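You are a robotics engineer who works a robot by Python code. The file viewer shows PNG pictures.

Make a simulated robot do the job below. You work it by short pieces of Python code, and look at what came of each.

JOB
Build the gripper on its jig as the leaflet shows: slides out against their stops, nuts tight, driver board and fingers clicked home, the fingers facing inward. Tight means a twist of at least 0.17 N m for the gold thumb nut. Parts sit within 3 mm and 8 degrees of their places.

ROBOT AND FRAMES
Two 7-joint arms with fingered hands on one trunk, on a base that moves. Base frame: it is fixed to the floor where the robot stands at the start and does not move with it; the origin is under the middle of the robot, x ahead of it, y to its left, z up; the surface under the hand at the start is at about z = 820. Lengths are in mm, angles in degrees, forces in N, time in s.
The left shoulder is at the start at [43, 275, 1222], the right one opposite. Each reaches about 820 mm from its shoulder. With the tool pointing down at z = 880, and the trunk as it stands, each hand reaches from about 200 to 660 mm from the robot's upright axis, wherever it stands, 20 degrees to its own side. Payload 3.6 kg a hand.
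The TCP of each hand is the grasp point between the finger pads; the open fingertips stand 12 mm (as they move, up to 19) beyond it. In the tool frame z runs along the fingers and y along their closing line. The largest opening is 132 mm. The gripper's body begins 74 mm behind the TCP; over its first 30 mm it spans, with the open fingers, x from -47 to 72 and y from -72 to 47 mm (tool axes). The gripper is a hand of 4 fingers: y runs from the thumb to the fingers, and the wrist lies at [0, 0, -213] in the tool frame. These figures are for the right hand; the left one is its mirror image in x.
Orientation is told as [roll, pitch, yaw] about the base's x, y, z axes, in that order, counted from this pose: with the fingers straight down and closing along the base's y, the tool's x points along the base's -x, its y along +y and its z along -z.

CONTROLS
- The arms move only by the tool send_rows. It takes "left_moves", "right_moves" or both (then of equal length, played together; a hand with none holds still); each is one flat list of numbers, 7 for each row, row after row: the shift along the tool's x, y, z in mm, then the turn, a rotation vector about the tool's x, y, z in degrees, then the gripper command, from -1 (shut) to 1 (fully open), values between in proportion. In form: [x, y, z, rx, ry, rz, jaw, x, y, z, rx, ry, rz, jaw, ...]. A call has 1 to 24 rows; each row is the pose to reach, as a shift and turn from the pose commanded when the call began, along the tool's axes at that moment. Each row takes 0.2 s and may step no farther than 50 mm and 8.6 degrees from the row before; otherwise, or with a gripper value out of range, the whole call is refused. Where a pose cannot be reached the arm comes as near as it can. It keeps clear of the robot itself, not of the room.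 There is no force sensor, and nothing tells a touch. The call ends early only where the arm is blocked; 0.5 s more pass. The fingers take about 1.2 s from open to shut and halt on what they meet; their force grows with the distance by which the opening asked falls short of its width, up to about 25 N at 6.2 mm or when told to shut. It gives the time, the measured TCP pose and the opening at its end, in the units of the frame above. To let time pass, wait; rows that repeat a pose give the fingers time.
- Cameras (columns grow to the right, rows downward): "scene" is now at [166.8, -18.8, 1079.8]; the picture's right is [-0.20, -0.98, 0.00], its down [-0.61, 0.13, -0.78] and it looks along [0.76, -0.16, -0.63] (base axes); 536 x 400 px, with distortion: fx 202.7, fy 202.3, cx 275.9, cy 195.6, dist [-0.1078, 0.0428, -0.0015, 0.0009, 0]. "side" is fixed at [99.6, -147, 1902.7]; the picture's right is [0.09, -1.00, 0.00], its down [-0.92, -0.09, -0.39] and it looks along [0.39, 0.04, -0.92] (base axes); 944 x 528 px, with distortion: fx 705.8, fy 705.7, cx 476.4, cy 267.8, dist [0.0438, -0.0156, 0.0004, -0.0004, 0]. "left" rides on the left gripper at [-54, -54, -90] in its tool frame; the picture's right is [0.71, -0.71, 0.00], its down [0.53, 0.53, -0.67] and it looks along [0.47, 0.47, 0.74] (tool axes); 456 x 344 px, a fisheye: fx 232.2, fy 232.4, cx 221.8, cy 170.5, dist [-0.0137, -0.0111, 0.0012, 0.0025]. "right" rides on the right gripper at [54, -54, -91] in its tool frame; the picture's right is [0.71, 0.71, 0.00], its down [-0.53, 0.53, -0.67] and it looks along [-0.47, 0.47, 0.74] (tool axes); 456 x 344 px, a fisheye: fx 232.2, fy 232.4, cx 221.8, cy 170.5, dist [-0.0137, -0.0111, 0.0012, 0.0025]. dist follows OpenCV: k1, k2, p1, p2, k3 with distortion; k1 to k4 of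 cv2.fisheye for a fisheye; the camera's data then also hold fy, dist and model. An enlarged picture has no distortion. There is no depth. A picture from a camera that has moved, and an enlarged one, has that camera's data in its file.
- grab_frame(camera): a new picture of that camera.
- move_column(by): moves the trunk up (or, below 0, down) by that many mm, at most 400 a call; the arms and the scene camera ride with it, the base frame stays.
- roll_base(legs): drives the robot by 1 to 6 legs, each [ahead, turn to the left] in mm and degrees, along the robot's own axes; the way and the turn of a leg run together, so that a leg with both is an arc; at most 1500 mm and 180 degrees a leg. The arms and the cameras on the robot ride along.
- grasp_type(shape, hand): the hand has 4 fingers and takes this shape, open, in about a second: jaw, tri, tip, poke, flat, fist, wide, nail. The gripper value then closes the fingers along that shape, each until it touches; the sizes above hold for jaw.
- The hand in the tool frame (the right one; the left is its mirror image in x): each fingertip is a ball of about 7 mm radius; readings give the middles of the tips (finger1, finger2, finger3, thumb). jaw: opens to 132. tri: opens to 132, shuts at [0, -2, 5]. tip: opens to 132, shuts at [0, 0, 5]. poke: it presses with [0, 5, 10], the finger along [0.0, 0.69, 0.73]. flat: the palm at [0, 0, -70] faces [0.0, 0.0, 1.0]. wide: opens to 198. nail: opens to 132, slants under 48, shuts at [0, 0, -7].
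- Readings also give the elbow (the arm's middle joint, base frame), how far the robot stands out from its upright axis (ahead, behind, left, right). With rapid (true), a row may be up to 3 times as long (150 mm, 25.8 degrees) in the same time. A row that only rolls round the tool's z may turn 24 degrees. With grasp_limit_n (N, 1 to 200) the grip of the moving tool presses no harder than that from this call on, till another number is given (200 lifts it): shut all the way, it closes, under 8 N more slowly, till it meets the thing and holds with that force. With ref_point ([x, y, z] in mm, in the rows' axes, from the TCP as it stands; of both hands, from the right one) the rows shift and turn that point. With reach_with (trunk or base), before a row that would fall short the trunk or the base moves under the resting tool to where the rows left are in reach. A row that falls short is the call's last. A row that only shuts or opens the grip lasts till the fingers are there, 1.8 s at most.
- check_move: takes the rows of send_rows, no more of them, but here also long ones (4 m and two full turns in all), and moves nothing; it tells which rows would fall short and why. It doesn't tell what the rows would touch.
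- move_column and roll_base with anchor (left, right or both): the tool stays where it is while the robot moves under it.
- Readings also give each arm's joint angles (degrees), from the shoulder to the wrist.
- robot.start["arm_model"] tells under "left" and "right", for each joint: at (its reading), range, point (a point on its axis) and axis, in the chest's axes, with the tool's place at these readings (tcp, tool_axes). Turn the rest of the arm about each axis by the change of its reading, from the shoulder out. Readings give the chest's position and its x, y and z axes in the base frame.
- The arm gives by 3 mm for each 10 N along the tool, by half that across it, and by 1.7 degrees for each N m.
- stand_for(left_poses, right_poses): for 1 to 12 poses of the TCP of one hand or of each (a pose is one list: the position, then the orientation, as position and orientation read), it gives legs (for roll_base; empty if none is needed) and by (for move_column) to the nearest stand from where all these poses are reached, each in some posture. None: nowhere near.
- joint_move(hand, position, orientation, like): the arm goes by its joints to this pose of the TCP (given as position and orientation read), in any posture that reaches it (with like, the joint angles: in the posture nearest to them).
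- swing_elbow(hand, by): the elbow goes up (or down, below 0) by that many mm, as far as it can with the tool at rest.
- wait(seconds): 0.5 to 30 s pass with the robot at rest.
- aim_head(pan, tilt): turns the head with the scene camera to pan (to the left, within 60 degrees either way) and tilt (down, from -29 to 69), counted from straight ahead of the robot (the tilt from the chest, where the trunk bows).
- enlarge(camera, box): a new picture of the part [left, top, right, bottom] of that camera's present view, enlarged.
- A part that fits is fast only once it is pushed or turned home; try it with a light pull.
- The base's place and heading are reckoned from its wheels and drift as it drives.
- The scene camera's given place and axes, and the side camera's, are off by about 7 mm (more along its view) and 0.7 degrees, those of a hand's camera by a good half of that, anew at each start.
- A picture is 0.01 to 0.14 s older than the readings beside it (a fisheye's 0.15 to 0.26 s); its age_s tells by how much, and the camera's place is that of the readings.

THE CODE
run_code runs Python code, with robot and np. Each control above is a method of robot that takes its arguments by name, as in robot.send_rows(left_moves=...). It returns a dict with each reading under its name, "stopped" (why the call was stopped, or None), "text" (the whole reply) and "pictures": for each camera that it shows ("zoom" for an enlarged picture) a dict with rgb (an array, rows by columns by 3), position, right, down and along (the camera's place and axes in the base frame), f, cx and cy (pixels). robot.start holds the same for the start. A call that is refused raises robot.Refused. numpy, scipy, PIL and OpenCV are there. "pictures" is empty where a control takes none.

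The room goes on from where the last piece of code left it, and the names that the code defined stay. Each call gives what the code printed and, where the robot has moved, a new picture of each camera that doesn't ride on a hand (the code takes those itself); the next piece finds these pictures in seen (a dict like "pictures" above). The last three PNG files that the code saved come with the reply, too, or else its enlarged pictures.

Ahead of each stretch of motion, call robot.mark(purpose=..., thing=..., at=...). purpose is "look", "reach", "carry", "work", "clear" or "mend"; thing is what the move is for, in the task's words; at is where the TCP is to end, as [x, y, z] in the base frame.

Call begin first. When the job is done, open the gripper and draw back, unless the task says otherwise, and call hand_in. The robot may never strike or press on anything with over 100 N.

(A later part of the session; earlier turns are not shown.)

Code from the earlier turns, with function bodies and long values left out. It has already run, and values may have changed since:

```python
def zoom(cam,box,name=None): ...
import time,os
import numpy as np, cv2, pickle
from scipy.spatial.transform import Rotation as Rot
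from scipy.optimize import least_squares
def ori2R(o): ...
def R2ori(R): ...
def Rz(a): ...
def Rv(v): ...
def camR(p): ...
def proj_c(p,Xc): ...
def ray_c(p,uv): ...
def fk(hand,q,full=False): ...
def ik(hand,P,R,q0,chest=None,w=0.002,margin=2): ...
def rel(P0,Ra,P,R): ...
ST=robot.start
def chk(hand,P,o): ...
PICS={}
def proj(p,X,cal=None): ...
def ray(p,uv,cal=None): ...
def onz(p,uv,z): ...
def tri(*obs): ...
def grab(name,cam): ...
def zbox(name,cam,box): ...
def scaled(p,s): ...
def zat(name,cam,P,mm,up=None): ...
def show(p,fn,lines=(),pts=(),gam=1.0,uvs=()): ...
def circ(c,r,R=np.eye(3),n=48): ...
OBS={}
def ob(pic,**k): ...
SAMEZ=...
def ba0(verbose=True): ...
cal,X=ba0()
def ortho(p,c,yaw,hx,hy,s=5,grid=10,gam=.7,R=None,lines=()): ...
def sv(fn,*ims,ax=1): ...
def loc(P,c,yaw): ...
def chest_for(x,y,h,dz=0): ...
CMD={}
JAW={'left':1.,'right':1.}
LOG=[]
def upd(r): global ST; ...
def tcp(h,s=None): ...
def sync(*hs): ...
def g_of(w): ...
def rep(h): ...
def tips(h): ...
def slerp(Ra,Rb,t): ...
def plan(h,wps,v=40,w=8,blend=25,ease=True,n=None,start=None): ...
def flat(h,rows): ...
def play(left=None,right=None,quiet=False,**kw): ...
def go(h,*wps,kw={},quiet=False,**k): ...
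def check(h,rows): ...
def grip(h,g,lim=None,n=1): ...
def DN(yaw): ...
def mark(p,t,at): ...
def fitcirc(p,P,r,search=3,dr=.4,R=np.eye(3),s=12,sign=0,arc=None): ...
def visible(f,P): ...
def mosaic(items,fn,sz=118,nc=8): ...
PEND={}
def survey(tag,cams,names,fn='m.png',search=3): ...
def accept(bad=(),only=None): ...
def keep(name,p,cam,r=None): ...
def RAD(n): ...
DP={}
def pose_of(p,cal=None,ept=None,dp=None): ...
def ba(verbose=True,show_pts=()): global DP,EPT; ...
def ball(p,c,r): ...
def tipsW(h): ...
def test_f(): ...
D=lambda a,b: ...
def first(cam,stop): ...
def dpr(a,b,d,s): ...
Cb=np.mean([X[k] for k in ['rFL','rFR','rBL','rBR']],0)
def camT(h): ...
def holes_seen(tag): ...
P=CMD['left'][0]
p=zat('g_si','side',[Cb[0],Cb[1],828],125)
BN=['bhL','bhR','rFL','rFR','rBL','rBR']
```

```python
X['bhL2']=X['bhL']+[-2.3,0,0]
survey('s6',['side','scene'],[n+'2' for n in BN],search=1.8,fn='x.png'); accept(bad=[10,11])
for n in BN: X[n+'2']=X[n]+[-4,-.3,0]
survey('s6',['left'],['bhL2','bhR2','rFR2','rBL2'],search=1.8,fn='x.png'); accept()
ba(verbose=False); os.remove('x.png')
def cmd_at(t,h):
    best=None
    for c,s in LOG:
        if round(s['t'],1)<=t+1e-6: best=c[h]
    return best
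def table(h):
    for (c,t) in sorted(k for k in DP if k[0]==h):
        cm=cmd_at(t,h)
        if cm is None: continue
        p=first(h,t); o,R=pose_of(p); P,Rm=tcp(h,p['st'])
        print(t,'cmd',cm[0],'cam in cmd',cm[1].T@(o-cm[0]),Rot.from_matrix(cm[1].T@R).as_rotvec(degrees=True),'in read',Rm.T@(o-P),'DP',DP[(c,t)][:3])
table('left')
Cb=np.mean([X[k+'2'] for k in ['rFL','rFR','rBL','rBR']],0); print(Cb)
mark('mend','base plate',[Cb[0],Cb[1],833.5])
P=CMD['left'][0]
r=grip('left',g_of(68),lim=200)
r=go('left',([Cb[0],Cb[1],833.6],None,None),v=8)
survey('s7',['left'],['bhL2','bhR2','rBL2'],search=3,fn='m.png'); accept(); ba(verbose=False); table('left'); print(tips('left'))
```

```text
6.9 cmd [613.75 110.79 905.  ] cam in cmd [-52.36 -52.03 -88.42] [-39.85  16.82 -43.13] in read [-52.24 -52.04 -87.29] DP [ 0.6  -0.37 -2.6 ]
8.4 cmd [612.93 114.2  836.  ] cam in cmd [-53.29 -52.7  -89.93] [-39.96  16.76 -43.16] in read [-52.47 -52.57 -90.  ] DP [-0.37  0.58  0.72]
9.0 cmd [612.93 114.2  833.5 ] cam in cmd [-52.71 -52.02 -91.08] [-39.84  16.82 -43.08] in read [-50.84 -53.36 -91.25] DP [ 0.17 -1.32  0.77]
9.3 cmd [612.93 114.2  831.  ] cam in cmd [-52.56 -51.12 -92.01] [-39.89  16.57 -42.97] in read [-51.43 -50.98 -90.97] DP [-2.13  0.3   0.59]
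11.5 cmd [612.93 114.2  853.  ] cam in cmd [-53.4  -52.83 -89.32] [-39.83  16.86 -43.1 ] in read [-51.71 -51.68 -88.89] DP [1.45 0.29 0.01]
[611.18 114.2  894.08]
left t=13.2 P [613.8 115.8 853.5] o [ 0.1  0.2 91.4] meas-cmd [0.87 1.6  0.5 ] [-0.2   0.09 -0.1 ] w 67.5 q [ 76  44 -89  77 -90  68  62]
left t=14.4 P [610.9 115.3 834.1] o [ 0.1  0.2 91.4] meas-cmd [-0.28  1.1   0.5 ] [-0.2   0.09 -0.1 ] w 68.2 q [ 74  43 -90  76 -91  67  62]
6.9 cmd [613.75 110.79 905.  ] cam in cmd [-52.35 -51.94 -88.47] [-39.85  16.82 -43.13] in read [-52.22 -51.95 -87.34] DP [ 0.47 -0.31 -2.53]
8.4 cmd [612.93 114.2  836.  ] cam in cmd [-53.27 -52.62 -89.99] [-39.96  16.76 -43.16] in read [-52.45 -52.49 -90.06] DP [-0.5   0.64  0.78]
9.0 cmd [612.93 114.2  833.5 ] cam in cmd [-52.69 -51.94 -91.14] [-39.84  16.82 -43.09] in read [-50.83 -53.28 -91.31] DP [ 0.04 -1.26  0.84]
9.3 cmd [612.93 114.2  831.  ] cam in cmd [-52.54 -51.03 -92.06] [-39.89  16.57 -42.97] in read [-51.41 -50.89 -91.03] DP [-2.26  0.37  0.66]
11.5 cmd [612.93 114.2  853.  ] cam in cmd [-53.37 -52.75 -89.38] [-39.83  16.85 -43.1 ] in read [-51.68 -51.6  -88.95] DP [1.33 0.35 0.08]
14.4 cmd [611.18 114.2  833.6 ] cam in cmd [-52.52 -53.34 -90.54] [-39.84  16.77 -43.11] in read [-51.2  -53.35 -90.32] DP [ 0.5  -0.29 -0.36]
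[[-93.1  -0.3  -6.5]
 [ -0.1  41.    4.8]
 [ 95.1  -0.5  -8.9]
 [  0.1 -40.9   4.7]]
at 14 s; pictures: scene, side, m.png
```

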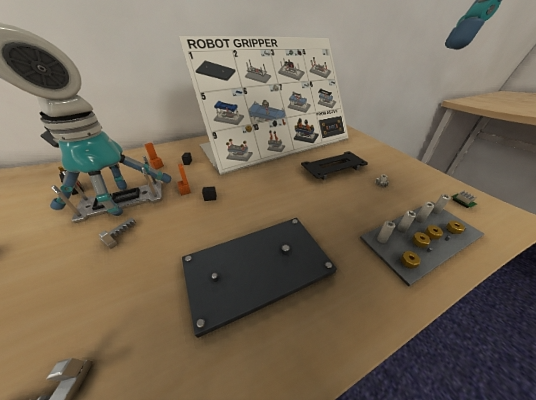

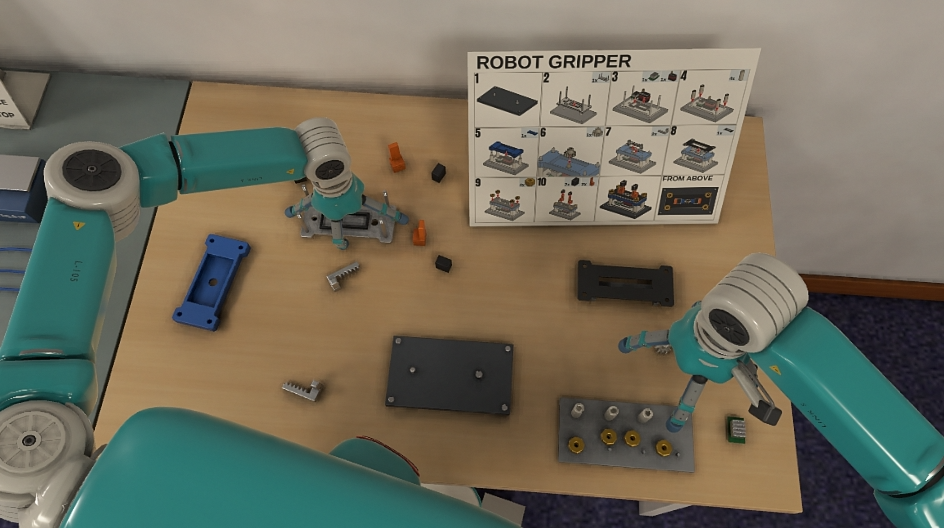

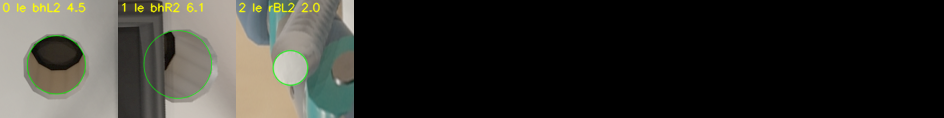

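```python
r=grip('left',-1,lim=20); print(tips('left'))
p=zat('g_l','left',[Cb[0],Cb[1],828],45); show(p,'a.png')
p=zat('g_sc','scene',[Cb[0]-25,Cb[1],830],45,up=1); show(p,'b.png')
```

```text
left t=16.1 P [610.6 114.3 837. ] o [ 0.1  0.2 91.4] meas-cmd [-0.58  0.1   3.4 ] [-0.2   0.09 -0.1 ] w 47.5 q [ 75  43 -90  76 -91  67  62]
[[-86.4   0.4  -0.5]
 [  0.8  28.5   3.8]
 [ 87.4  -0.7  -1.9]
 [  0.7 -26.5   3.8]]
at 16 s; pictures: scene, side, a.png, b.png
```

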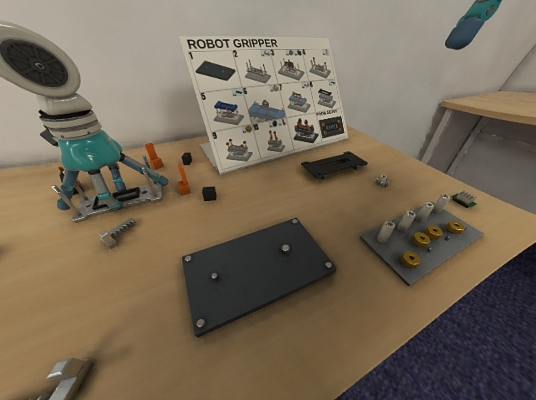

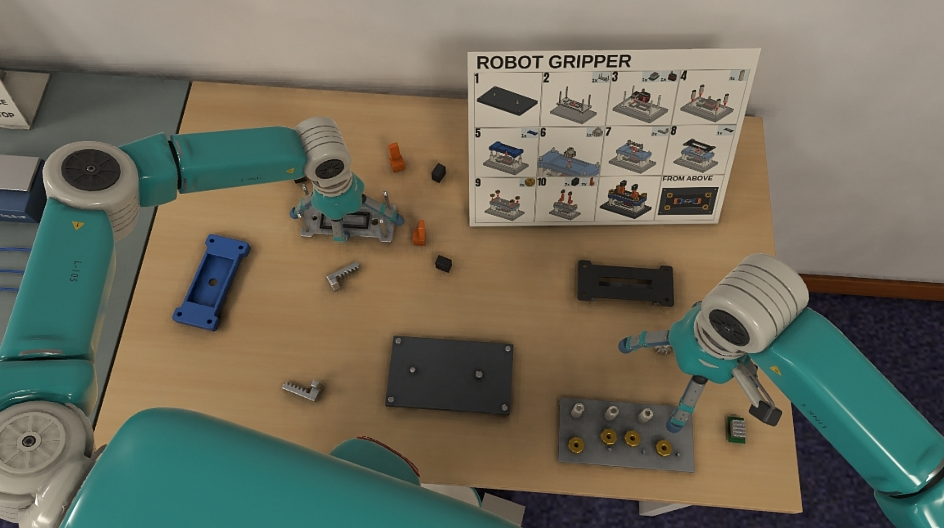

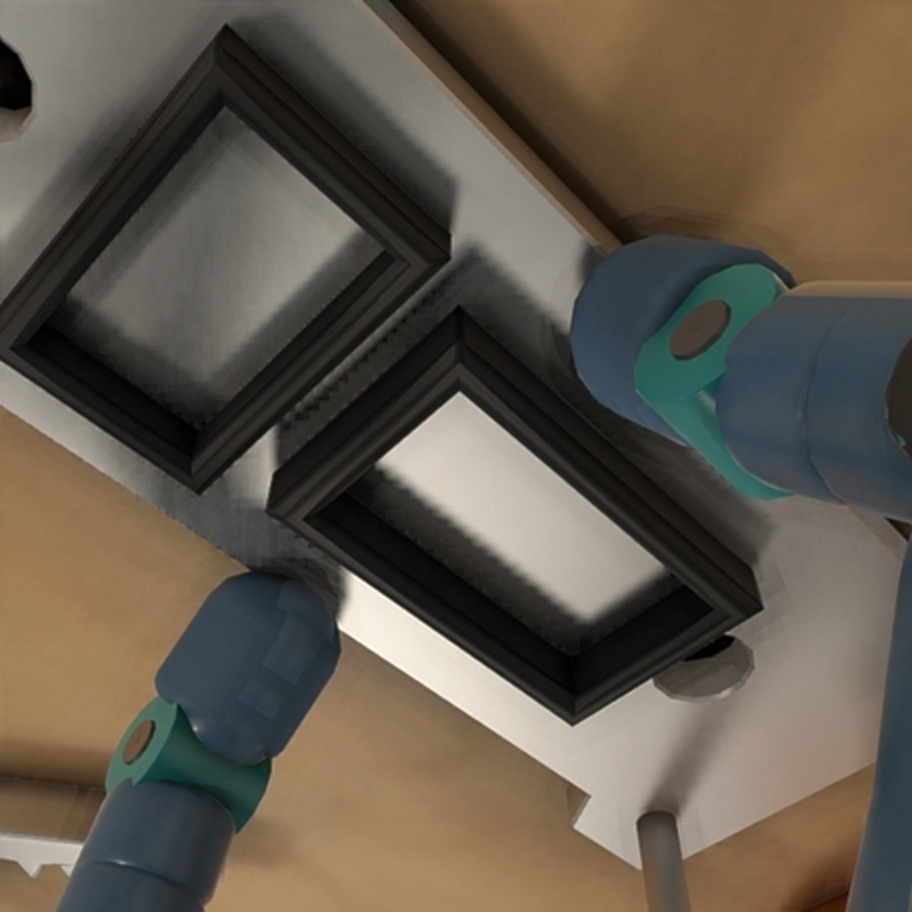

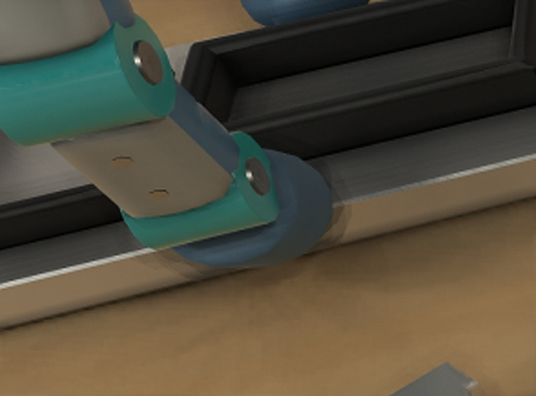

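```python
for n in BN: X[n+'3']=X[n+'2'].copy()
SAMEZ[5]+=[n+'3' for n in BN[2:]]; SAMEZ[6]+=['bhL3','bhR3']
survey('s8',['side','scene','left'],[n+'3' for n in BN],search=3,fn='m.png')
for k,v in PEND.items(): print(k,v[0],v[3]-X[v[1]])
```

```text
0 s8_side_bhL3 [ 0.98 -0.07  0.  ]
1 s8_side_bhR3 [ 1.05 -0.1   0.  ]
2 s8_side_rFL3 [1.02 0.   0.  ]
3 s8_side_rFR3 [ 0.98 -0.02  0.  ]
4 s8_side_rBL3 [ 0.95 -0.05  0.  ]
5 s8_side_rBR3 [ 1.05 -0.05  0.  ]
6 s8_scene_bhL3 [ 1.12 -0.05  0.  ]
7 s8_scene_bhR3 [ 1.15 -0.15  0.  ]
8 s8_scene_rFL3 [-3.05 -1.5   0.  ]
9 s8_scene_rFR3 [ 1.05 -0.25  0.  ]
10 s8_scene_rBL3 [ 1.2  -0.12  0.  ]
11 s8_scene_rBR3 [-2.55 -1.88  0.  ]
12 s8_left_bhL3 [-0.35 -0.47  0.  ]
13 s8_left_bhR3 [-0.4  -0.67  0.  ]
14 s8_left_rFL3 [-0.27 -0.35  0.  ]
15 s8_left_rFR3 [ 0.25 -2.58  0.  ]
16 s8_left_rBL3 [-0.45 -0.38  0.  ]
17 s8_left_rBR3 [ 1.38 -2.85  0.  ]
at 16 s; pictures: m.png
```

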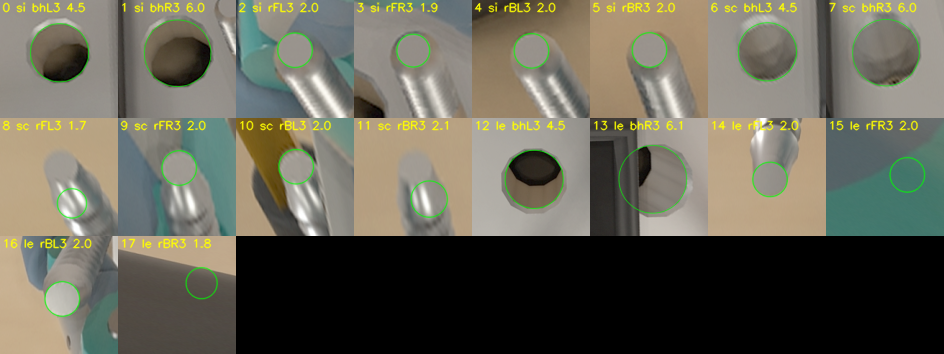

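```python
accept(bad=[8,11,15,17])
src=open('lib7b.py').read()
src=src.replace("Xc=Xc/np.linalg.norm(Xc,axis=1)[:,None]*dist[:,None]","Xc[:,:2]*=1+fs[ci][:,None]; Xc=Xc/np.linalg.norm(Xc,axis=1)[:,None]*dist[:,None]")
src=src.replace("    def f(x):\n        cal,ept,dp,Xs=un(x);","    ci=np.array([cams.index(PICS[p]['cam']) for p,n in keys])\n    def f(x):\n        fs=x[-4:]/100; x=x[:-4]\n        cal,ept,dp,Xs=un(x);")
src=src.replace("        return np.concatenate(r)","        r.append(fs/FSP)\n        return np.concatenate(r)")
src=src.replace("+[Xa.ravel()])","+[Xa.ravel(),np.zeros(4)])").replace("cal,ept,dp,Xs=un(s.x);","cal,ept,dp,Xs=un(s.x[:-4]); FS[:]=s.x[-4:];")
open('lib7c.py','w').write(src); exec(src)
FS=np.zeros(4); FSP=.02
t0=time.time(); ba(show_pts=['bhL3','dL']); print('fs%',FS,time.time()-t0); table('left')
```

```text
rms(sigma) 1.06 n 183
  out ('r_jig', 'jBR') [-0.47 -1.28]
  out ('l_jig', 'jFR') [-0.87 -0.69]
  out ('s5_left_bhL', 'bhL') [1.27 0.63]
  out ('s5_left_rBL', 'rBL') [-0.27 -0.07]
side [ 3.35  4.9  -0.66 -0.08  0.11 -0.4 ] +- [1.78 1.83 5.17 0.08 0.08 0.13]
scene [-6.32 -0.13  3.62 -0.06  0.39 -0.39] +- [0.98 1.62 1.51 0.08 0.12 0.1 ]
left [ 0.74  1.34  1.95 -0.11  0.38 -0.16] +- [0.78 1.37 1.51 0.06 0.11 0.11]
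right [ 0.21 -1.53 -4.1   0.18 -0.11  0.04] +- [1.38 1.52 1.85 0.09 0.12 0.13]
ep 0 [-0.76  0.16  0.02 -0.01  0.    0.25]
('scene', 11.5) [-0.14  0.09  0.05 -0.   -0.   -0.  ]
('left', 14.4) [ 0.33 -0.34 -0.34  0.   -0.01  0.02]
('left', 16.1) [ 1.1   0.32 -0.09  0.02  0.    0.01]
('scene', 16.1) [-0.04  0.09 -0.02 -0.01 -0.    0.  ]
bhL3 [610.58 172.   826.63] +- [0.7  0.69 1.93]
dL [363.3  -29.97 842.07] +- [0.7  0.75 1.91]
fs% [ 0.21 -0.16 -0.07  0.53] 5.122393369674683
6.9 cmd [613.75 110.79 905.  ] cam in cmd [-52.18 -51.96 -88.36] [-39.85  16.79 -43.14] in read [-52.06 -51.96 -87.24] DP [ 0.27 -0.4  -2.49]
8.4 cmd [612.93 114.2  836.  ] cam in cmd [-53.16 -52.66 -89.86] [-39.97  16.73 -43.16] in read [-52.34 -52.52 -89.94] DP [-0.67  0.61  0.81]
9.0 cmd [612.93 114.2  833.5 ] cam in cmd [-52.58 -51.97 -91.02] [-39.86  16.79 -43.09] in read [-50.72 -53.32 -91.19] DP [-0.14 -1.29  0.86]
9.3 cmd [612.93 114.2  831.  ] cam in cmd [-52.43 -51.06 -91.93] [-39.91  16.54 -42.97] in read [-51.31 -50.92 -90.9 ] DP [-2.45  0.33  0.68]
11.5 cmd [612.93 114.2  853.  ] cam in cmd [-53.24 -52.81 -89.24] [-39.85  16.82 -43.1 ] in read [-51.55 -51.65 -88.81] DP [1.17 0.29 0.08]
14.4 cmd [611.18 114.2  833.6 ] cam in cmd [-52.4  -53.39 -90.41] [-39.86  16.74 -43.11] in read [-51.08 -53.4  -90.18] DP [ 0.33 -0.34 -0.34]
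16.1 cmd [611.18 114.2  833.6 ] cam in cmd [-52.07 -53.05 -92.46] [-39.79  16.87 -43.05] in read [-51.74 -53.39 -89.34] DP [ 1.1   0.32 -0.09]
at 16 s; pictures: none, as the robot has not moved
```

```python
for k in [k for k in OBS if k[0].startswith('s5_')]: del OBS[k]
FSP=1e-4
_survey=survey; SN=[100]
def survey(tag,cams,names,fn='m.png',search=3):
    SN[0]+=1; return _survey(f'{tag}{SN[0]}',cams,names,fn,search)
Cb=np.mean([X[k+'3'] for k in ['rFL','rFR','rBL','rBR']],0); print(Cb)
P=CMD['left'][0]
r=play(left=[(P+[0,0,3],CMD['left'][1],g_of(66)),(P+[0,0,14],CMD['left'][1],g_of(70)),(P+[0,0,28],CMD['left'][1],g_of(70))])
r=upd(robot.grasp_type(shape='nail',hand='left')); JAW['left']=1.; print(tips('left'),ST['left_grip_width'])
r=grip('left',g_of(42)); print(tips('left'))
p=zat('g_l','left',tcp('left')[0],45); show(p,'a.png',[ball(p,c,7) for c in tipsW('left')])
p=zat('g_sc','scene',tcp('left')[0]+[0,0,5],70); show(p,'b.png')
```

```text
[612.15 114.04 894.04]
left t=17.2 P [612.3 116.8 863.4] o [ 0.1  0.1 91.4] meas-cmd [1.12 2.6  1.8 ] [-0.1  0.1 -0.1] w 70.5 q [ 77  45 -89  79 -90  69  62]
[[-96.1   0.3 -10.1]
 [ -0.7  70.4   6.1]
 [ 88.8   0.   -3.1]
 [ -0.1 -70.6   6.4]] 124.5
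left t=20.7 P [612.4 116.6 863.2] o [ 0.1  0.2 91.4] meas-cmd [1.22 2.4  1.6 ] [-0.2   0.09 -0.1 ] w 37.4 q [ 77  45 -89  79 -90  69  62]
[[-94.2   0.4  -9.5]
 [  0.1  21.6  -8.2]
 [ 93.9   0.3  -5.7]
 [  0.6 -27.   -5.7]]
at 21 s; pictures: scene, side, a.png, b.png
```

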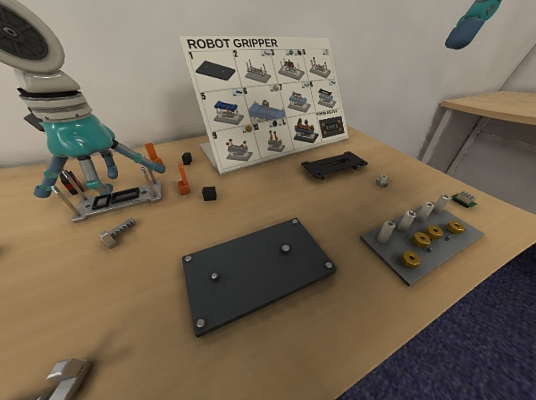

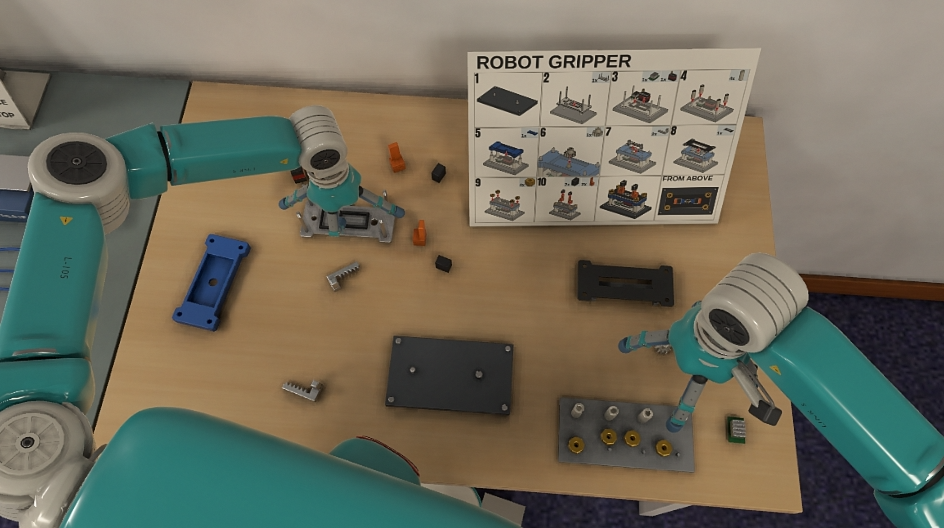

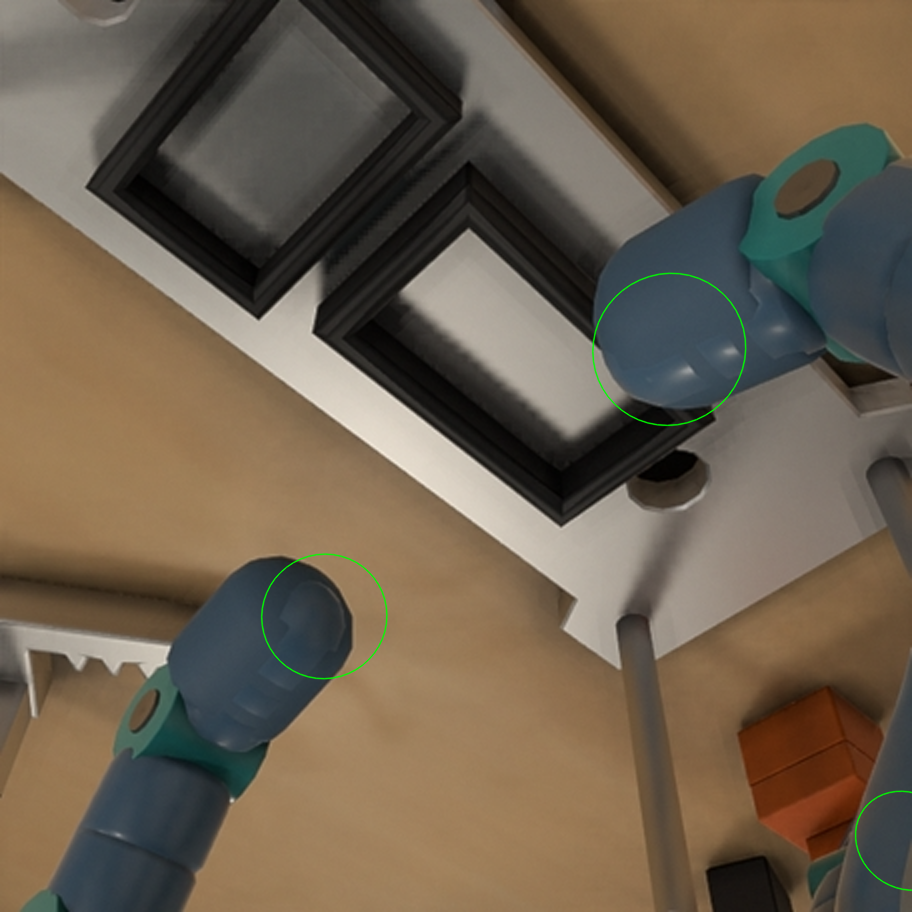

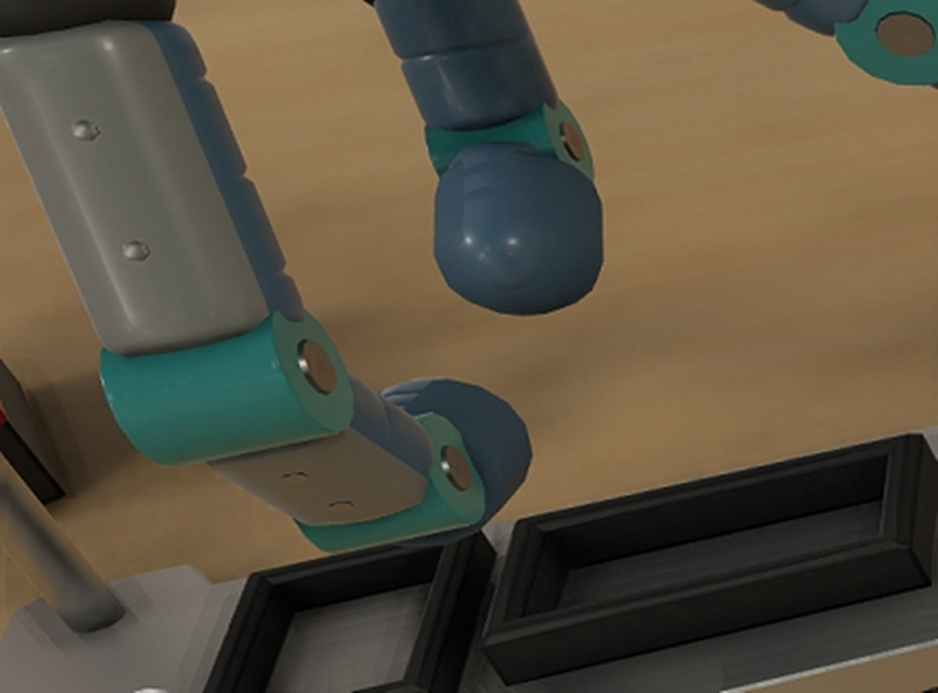

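```python
R=CMD['left'][1]
mark('mend','base plate',[611.2,113.5,826])
r=go('left',([611.2,113.5,825.5],None,None),v=12); print(tips('left'))
survey('s',['left'],['bhL3','bhR3','rBL3'],search=3,fn='m.png'); accept(); ba(verbose=False); table('left')
p=zat('g_l','left',tcp('left')[0],45); show(p,'a.png')
p=zat('g_sc','scene',tcp('left')[0]+[0,0,5],60); show(p,'b.png')
```

```text
left t=22.0 P [612.3 113.4 827.3] o [ 0.1  0.2 91.4] meas-cmd [ 1.1 -0.1  1.8] [-0.2   0.09 -0.1 ] w 41.7 q [ 74  42 -90  74 -91  66  61]
[[-93.1   0.4  -6.8]
 [ -0.2  27.   -6.8]
 [ 92.2   0.4  -6.1]
 [  0.1 -28.3  -7.3]]
6.9 cmd [613.75 110.79 905.  ] cam in cmd [-52.35 -51.83 -88.49] [-39.86  16.79 -43.14] in read [-52.22 -51.84 -87.37] DP [ 0.26 -0.1  -2.5 ]
8.4 cmd [612.93 114.2  836.  ] cam in cmd [-53.27 -52.51 -90.04] [-39.97  16.71 -43.16] in read [-52.44 -52.37 -90.12] DP [-0.7   0.84  0.84]
9.0 cmd [612.93 114.2  833.5 ] cam in cmd [-52.69 -51.82 -91.19] [-39.85  16.77 -43.09] in read [-50.82 -53.16 -91.36] DP [-0.17 -1.06  0.89]
11.5 cmd [612.93 114.2  853.  ] cam in cmd [-53.46 -52.63 -89.4 ] [-39.85  16.84 -43.12] in read [-51.77 -51.47 -88.97] DP [1.11 0.64 0.1 ]
14.4 cmd [611.18 114.2  833.6 ] cam in cmd [-52.61 -53.23 -90.57] [-39.86  16.75 -43.13] in read [-51.29 -53.24 -90.35] DP [ 0.29  0.   -0.32]
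16.1 cmd [611.18 114.2  833.6 ] cam in cmd [-52.42 -52.92 -92.53] [-39.84  16.93 -43.1 ] in read [-52.09 -53.25 -89.41] DP [ 1.09  0.81 -0.17]
22.0 cmd [611.2 113.5 825.5] cam in cmd [-49.38 -51.54 -91.76] [-39.75  16.75 -43.17] in read [-49.29 -50.2  -90.22] DP [-2.3  -2.17  0.57]
at 22 s; pictures: scene, side, m.png, a.png, b.png
```

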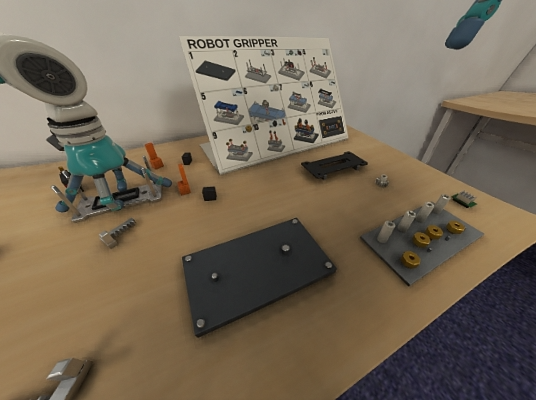

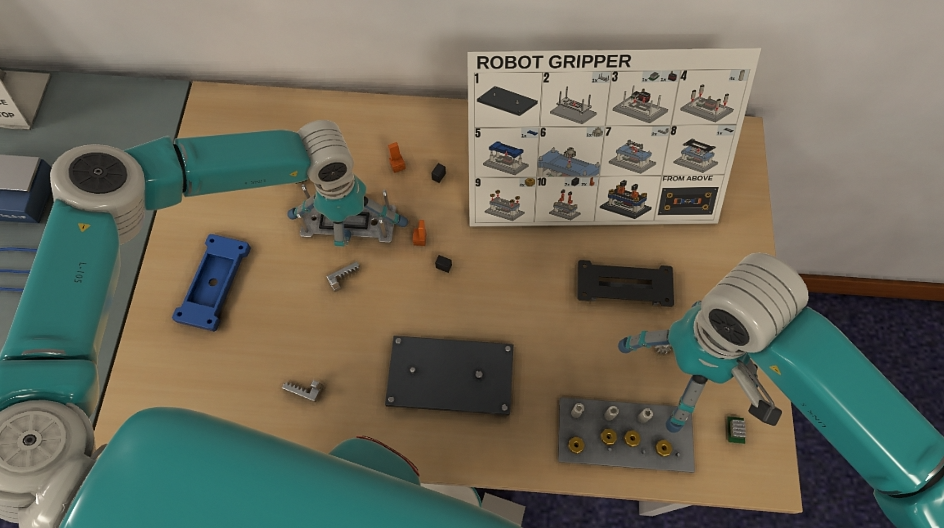

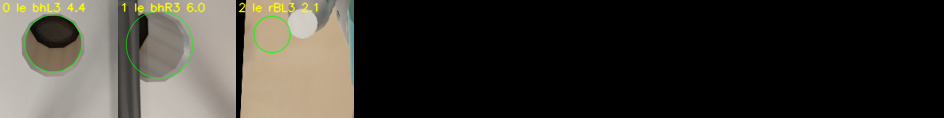

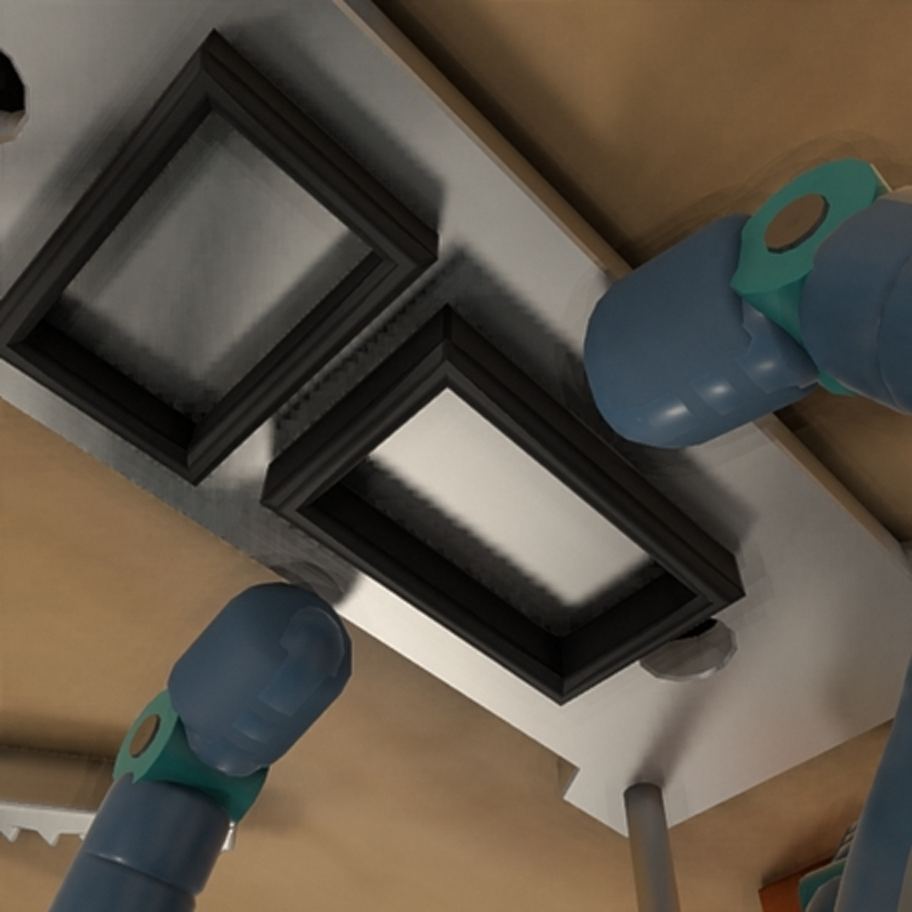

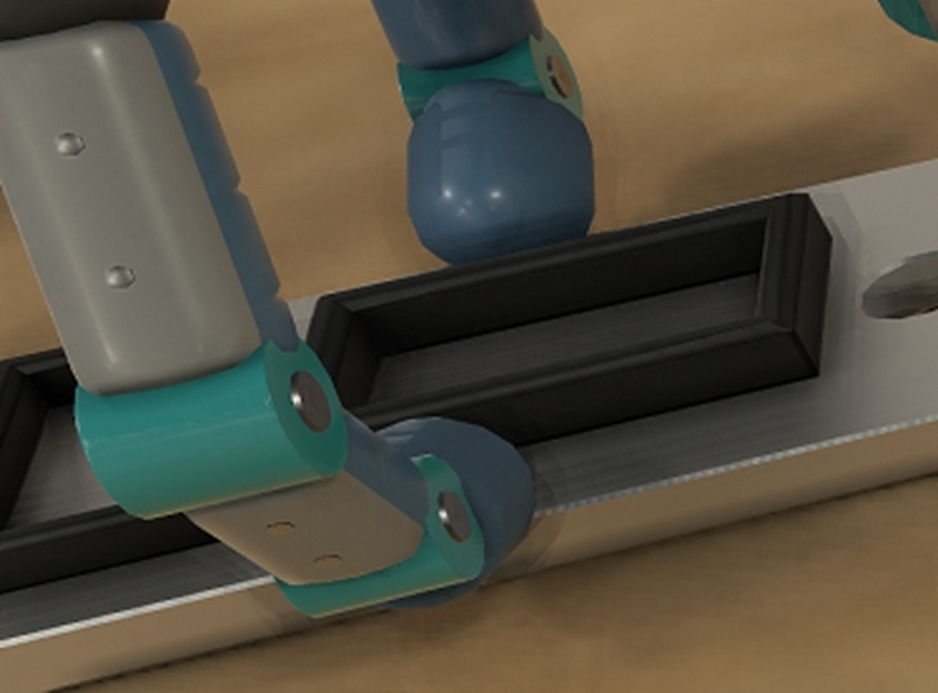

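```python
for v in PEND.values(): OBS.pop((v[0],v[1]),None)
DP.pop(('left',22.0))
survey('s',['left'],['bhL3','bhR3','rBL3','rFL3','rFR3'],search=4.5,fn='m.png')
for k,v in PEND.items(): print(k,v[0],v[3]-X[v[1]])
```

```text
0 s102_left_bhL3 [2.58 0.88 0.  ]
1 s102_left_bhR3 [2.48 4.28 0.  ]
2 s102_left_rBL3 [ 4.08 -1.38  0.  ]
3 s102_left_rFL3 [-2.08  4.38  0.  ]
4 s102_left_rFR3 [ 0.5  -1.15  0.  ]
at 22 s; pictures: m.png
```

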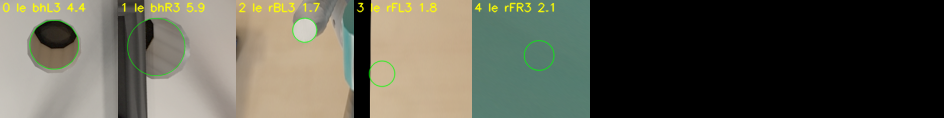

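```python
lib8=r'''
MOUNT={'left':np.array([-52.5,-52.0,-89.7])}
def cur_stop(cam): return (cam,round(ST['t'],1))
def pnp(cam,idx=None,sp=2.,sr=.12,verbose=True):
    """true pose of a hand camera at this stop from the pending fits of known points"""
    L=[v for k,v in PEND.items() if PICS[v[0]]['cam']==cam and (idx is None or k in idx)]
    key=PICS[L[0][0]]['stop']
    def f(d):
        r=[]
        for nm,n,uv,Q in L:
            p=PICS[nm]; o,R=pose_of(p,dp={key:d}); v=ray_c(p,uv)[0]@R.T; w=X[n]-o
            r+=list((w-v*(w@v))/np.hypot(.1,np.linalg.norm(w)*.5/1300))
        return np.r_[r,d[:3]/sp,d[3:]/sr]
    s=least_squares(f,np.zeros(6),loss='soft_l1',f_scale=2); DP[key]=s.x
    o,R=pose_of(PICS[L[0][0]]); sd=np.sqrt(np.diag(np.linalg.inv(s.jac.T@s.jac)))
    if verbose:
        print('pnp',cam,'dp',s.x,'+-',sd[:3],'res',np.linalg.norm(s.fun[:-6].reshape(-1,3),axis=1))
        if cam in CMD: print('  cam in cmd',CMD[cam][1].T@(o-CMD[cam][0]))
    return o,R
'''
open('lib8.py','w').write(lib8); exec(lib8)
pnp('left',[0,1,2])
survey('s',['side','scene'],[n+'3' for n in BN],search=3,fn='m.png')
for k,v in PEND.items(): print(k,v[0],v[3]-X[v[1]])
```

```text
pnp left dp [-0.61 -0.57  3.15 -0.14  0.07  0.04] +- [0.25 0.23 0.2 ] res [2.49 0.47 1.44]
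  cam in cmd [-50.93 -53.27 -94.35]
0 s103_side_bhL3 [-0.3   1.03  0.  ]
1 s103_side_bhR3 [-0.4   0.75  0.  ]
2 s103_side_rFL3 [-0.38  0.88  0.  ]
3 s103_side_rFR3 [-0.48  0.83  0.  ]
4 s103_side_rBL3 [-0.45  0.6   0.  ]
5 s103_side_rBR3 [-0.55  0.77  0.  ]
6 s103_scene_bhL3 [-0.08  1.05  0.  ]
7 s103_scene_bhR3 [-0.27  0.72  0.  ]
8 s103_scene_rFL3 [-2.73 -1.97  0.  ]
9 s103_scene_rFR3 [-0.38  0.73  0.  ]
10 s103_scene_rBL3 [-0.1  0.6  0. ]
11 s103_scene_rBR3 [-3.15 -1.17  0.  ]
at 22 s; pictures: m.png
```

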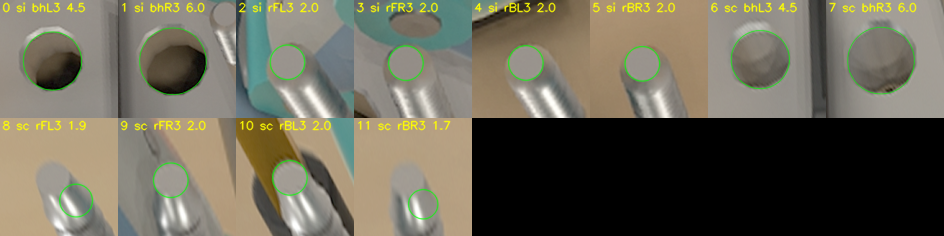

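```python
P=CMD['left'][0]
r=play(left=[(P+[0,0,2],R,JAW['left'])],quiet=True)
r=grip('left',-1,lim=8); print(tips('left'))
p=zat('g_l','left',tcp('left')[0],45); show(p,'a.png')
p=zat('g_sc','scene',tcp('left')[0]+[0,0,5],60,up=1); show(p,'b.png')
```

```text
left t=23.2 P [612.4 112.8 828.2] o [ 0.1  0.2 91.4] meas-cmd [ 1.2 -0.7  0.7] [-0.2   0.09 -0.1 ] w 28.6 q [ 74  42 -90  74 -91  66  61]
[[-93.1  -0.3  -6.1]
 [ -0.1  21.   -5.6]
 [ 92.2   0.4  -6.1]
 [ -0.2 -19.9  -5.9]]
at 23 s; pictures: scene, side, a.png, b.png
```

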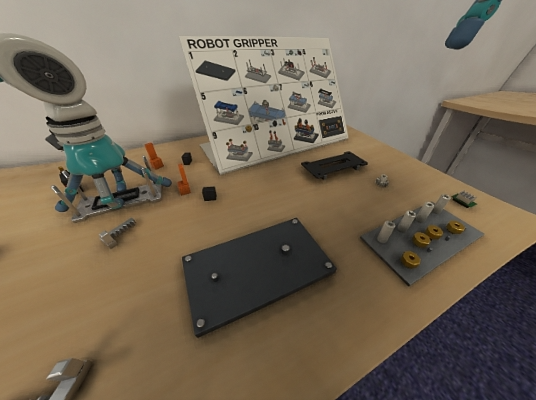

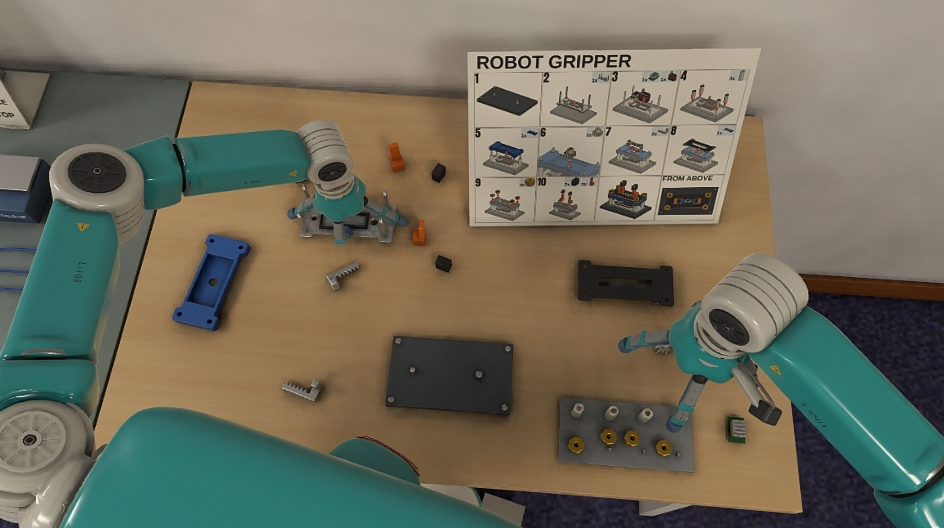

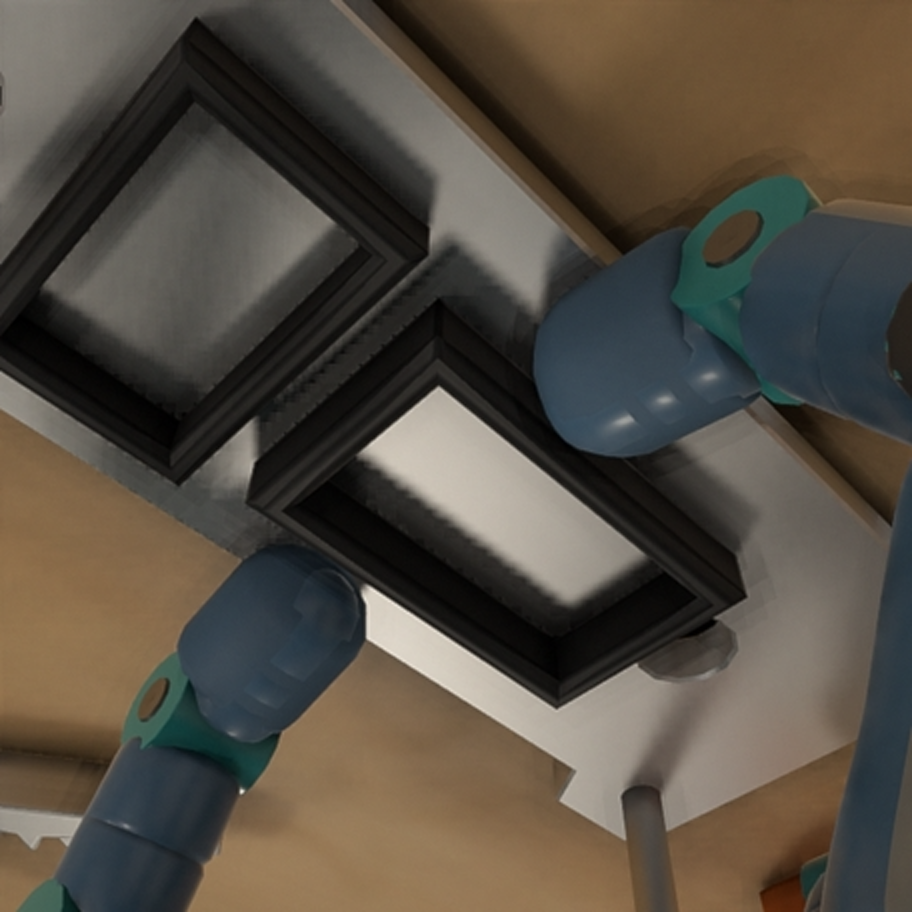

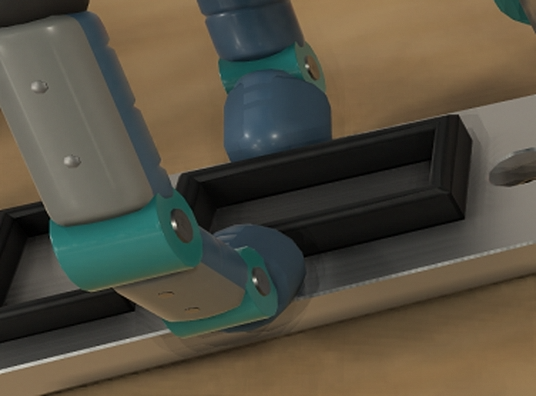

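```python
P=CMD['left'][0]
mark('carry','base plate',[365,-88,842])
r=play(left=[(P+[0,0,z],R,-1) for z in (3,8,15,22,28)]); print(tips('left'))
p=zat('g_sc','scene',[Cb[0],Cb[1],870],130); show(p,'a.png')
```

```text
left t=24.8 P [612.7 114.5 856.8] o [ 0.1  0.2 91.4] meas-cmd [1.5 1.  1.3] [-0.2   0.09 -0.1 ] w 2.1 q [ 76  44 -89  78 -90  69  62]
[[-96.5  -0.5  -9.9]
 [  0.7   7.4  -7. ]
 [ 95.7   0.8  -9.1]
 [  0.3 -10.   -7.2]]
at 25 s; pictures: scene, side, a.png
```

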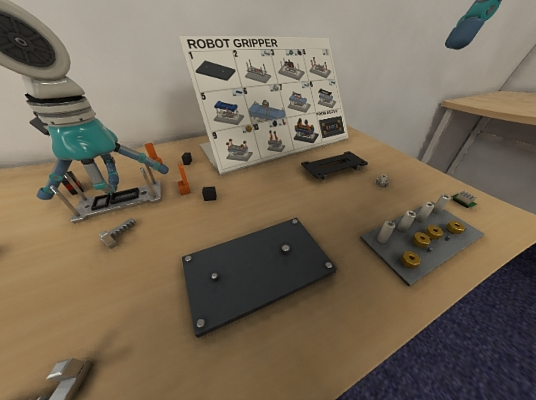

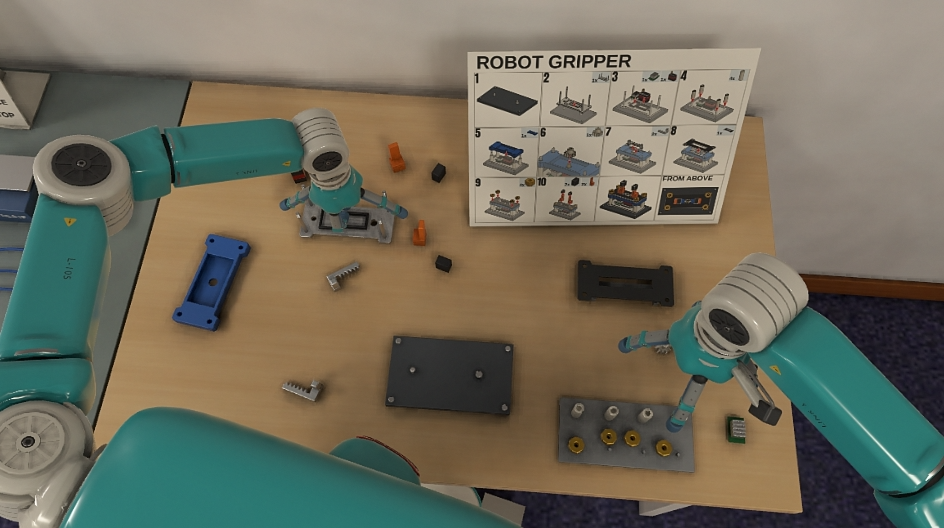

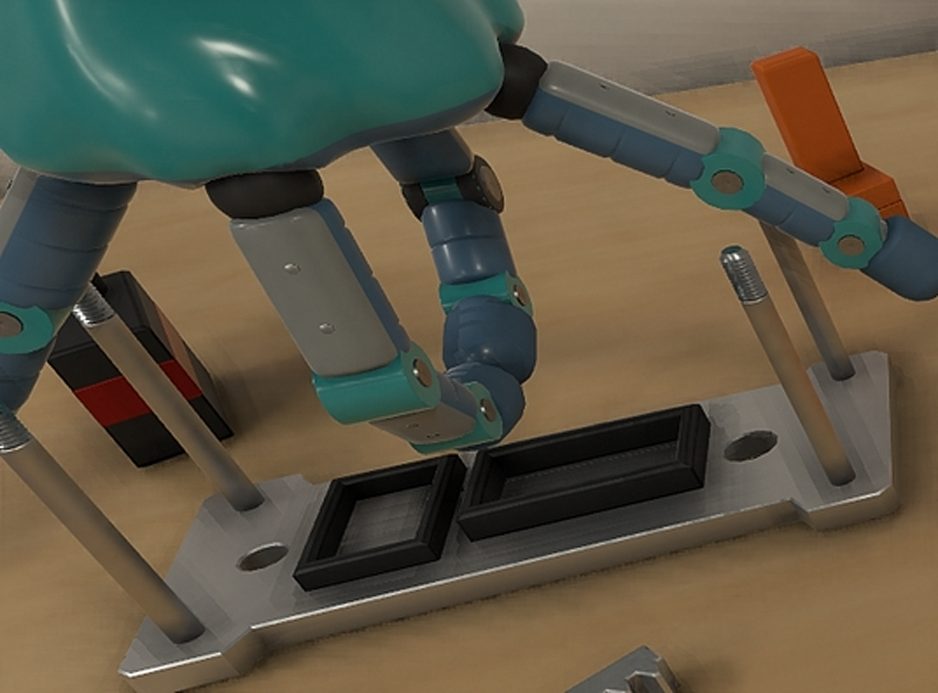

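```python
for n in BN: X[n+'4']=X[n+'3']+[-.4,.8,0]
SAMEZ[5]+=[n+'4' for n in BN[2:]]; SAMEZ[6]+=['bhL4','bhR4']
survey('s',['side'],[n+'4' for n in BN],search=3,fn='m.png')
dd=np.array([v[3]-X[v[1]] for v in PEND.values()]); print(dd)
for v in PEND.values(): X[v[1]]=v[3]
Cb=np.mean([X[k+'4'] for k in ['rFL','rFR','rBL','rBR']],0); d=X['bhL4']-X['bhR4']; yb=np.degrees(np.arctan2(-d[0],d[1])); print(Cb,yb)
mark('mend','base plate',[Cb[0],Cb[1],831])
r=upd(robot.grasp_type(shape='tip',hand='left')); JAW['left']=1.
R=DN(90+yb)
r=play(left=[(CMD['left'][0],R,g_of(63))]*3+plan('left',[([Cb[0]-.3,Cb[1]-.5,830.5],R,g_of(63))],v=8,start=(CMD['left'][0],R,g_of(63))),grasp_limit_n=200)
print(tips('left'))
survey('s',['left'],['bhL4','bhR4','rBL4'],search=4,fn='m.png'); o,_=pnp('left'); print(o-Cb)
p=zat('g_l','left',tcp('left')[0]+[0,0,-5],45); show(p,'a.png')
```

```text
[[-0.38  0.82  0.  ]
 [-1.3   0.47  0.  ]
 [-0.52  0.72  0.  ]
 [-1.58  0.77  0.  ]
 [-0.52  0.18  0.  ]
 [-1.52  0.35  0.  ]]
[610.57 115.61 894.16] 1.2312088079864647
left t=27.9 P [610.5 114.2 832. ] o [ 0.1  0.2 91.4] meas-cmd [ 0.23 -0.91  1.5 ] [-0.2   0.1   0.17] w 60.4 q [ 74  43 -89  76 -92  67  62]
[[-94.8   0.2  -7.6]
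 [ -0.4  36.7   4.9]
 [ 95.7   0.8  -9.1]
 [  0.1 -36.9   5.3]]
pnp left dp [ 0.74  0.06 -1.87 -0.01 -0.02 -0.03] +- [0.22 0.2  0.19] res [0.26 0.17 0.1 ]
  cam in cmd [-51.33 -51.72 -90.43]
[50.3  51.93 26.77]
at 28 s; pictures: scene, side, m.png, a.png
```

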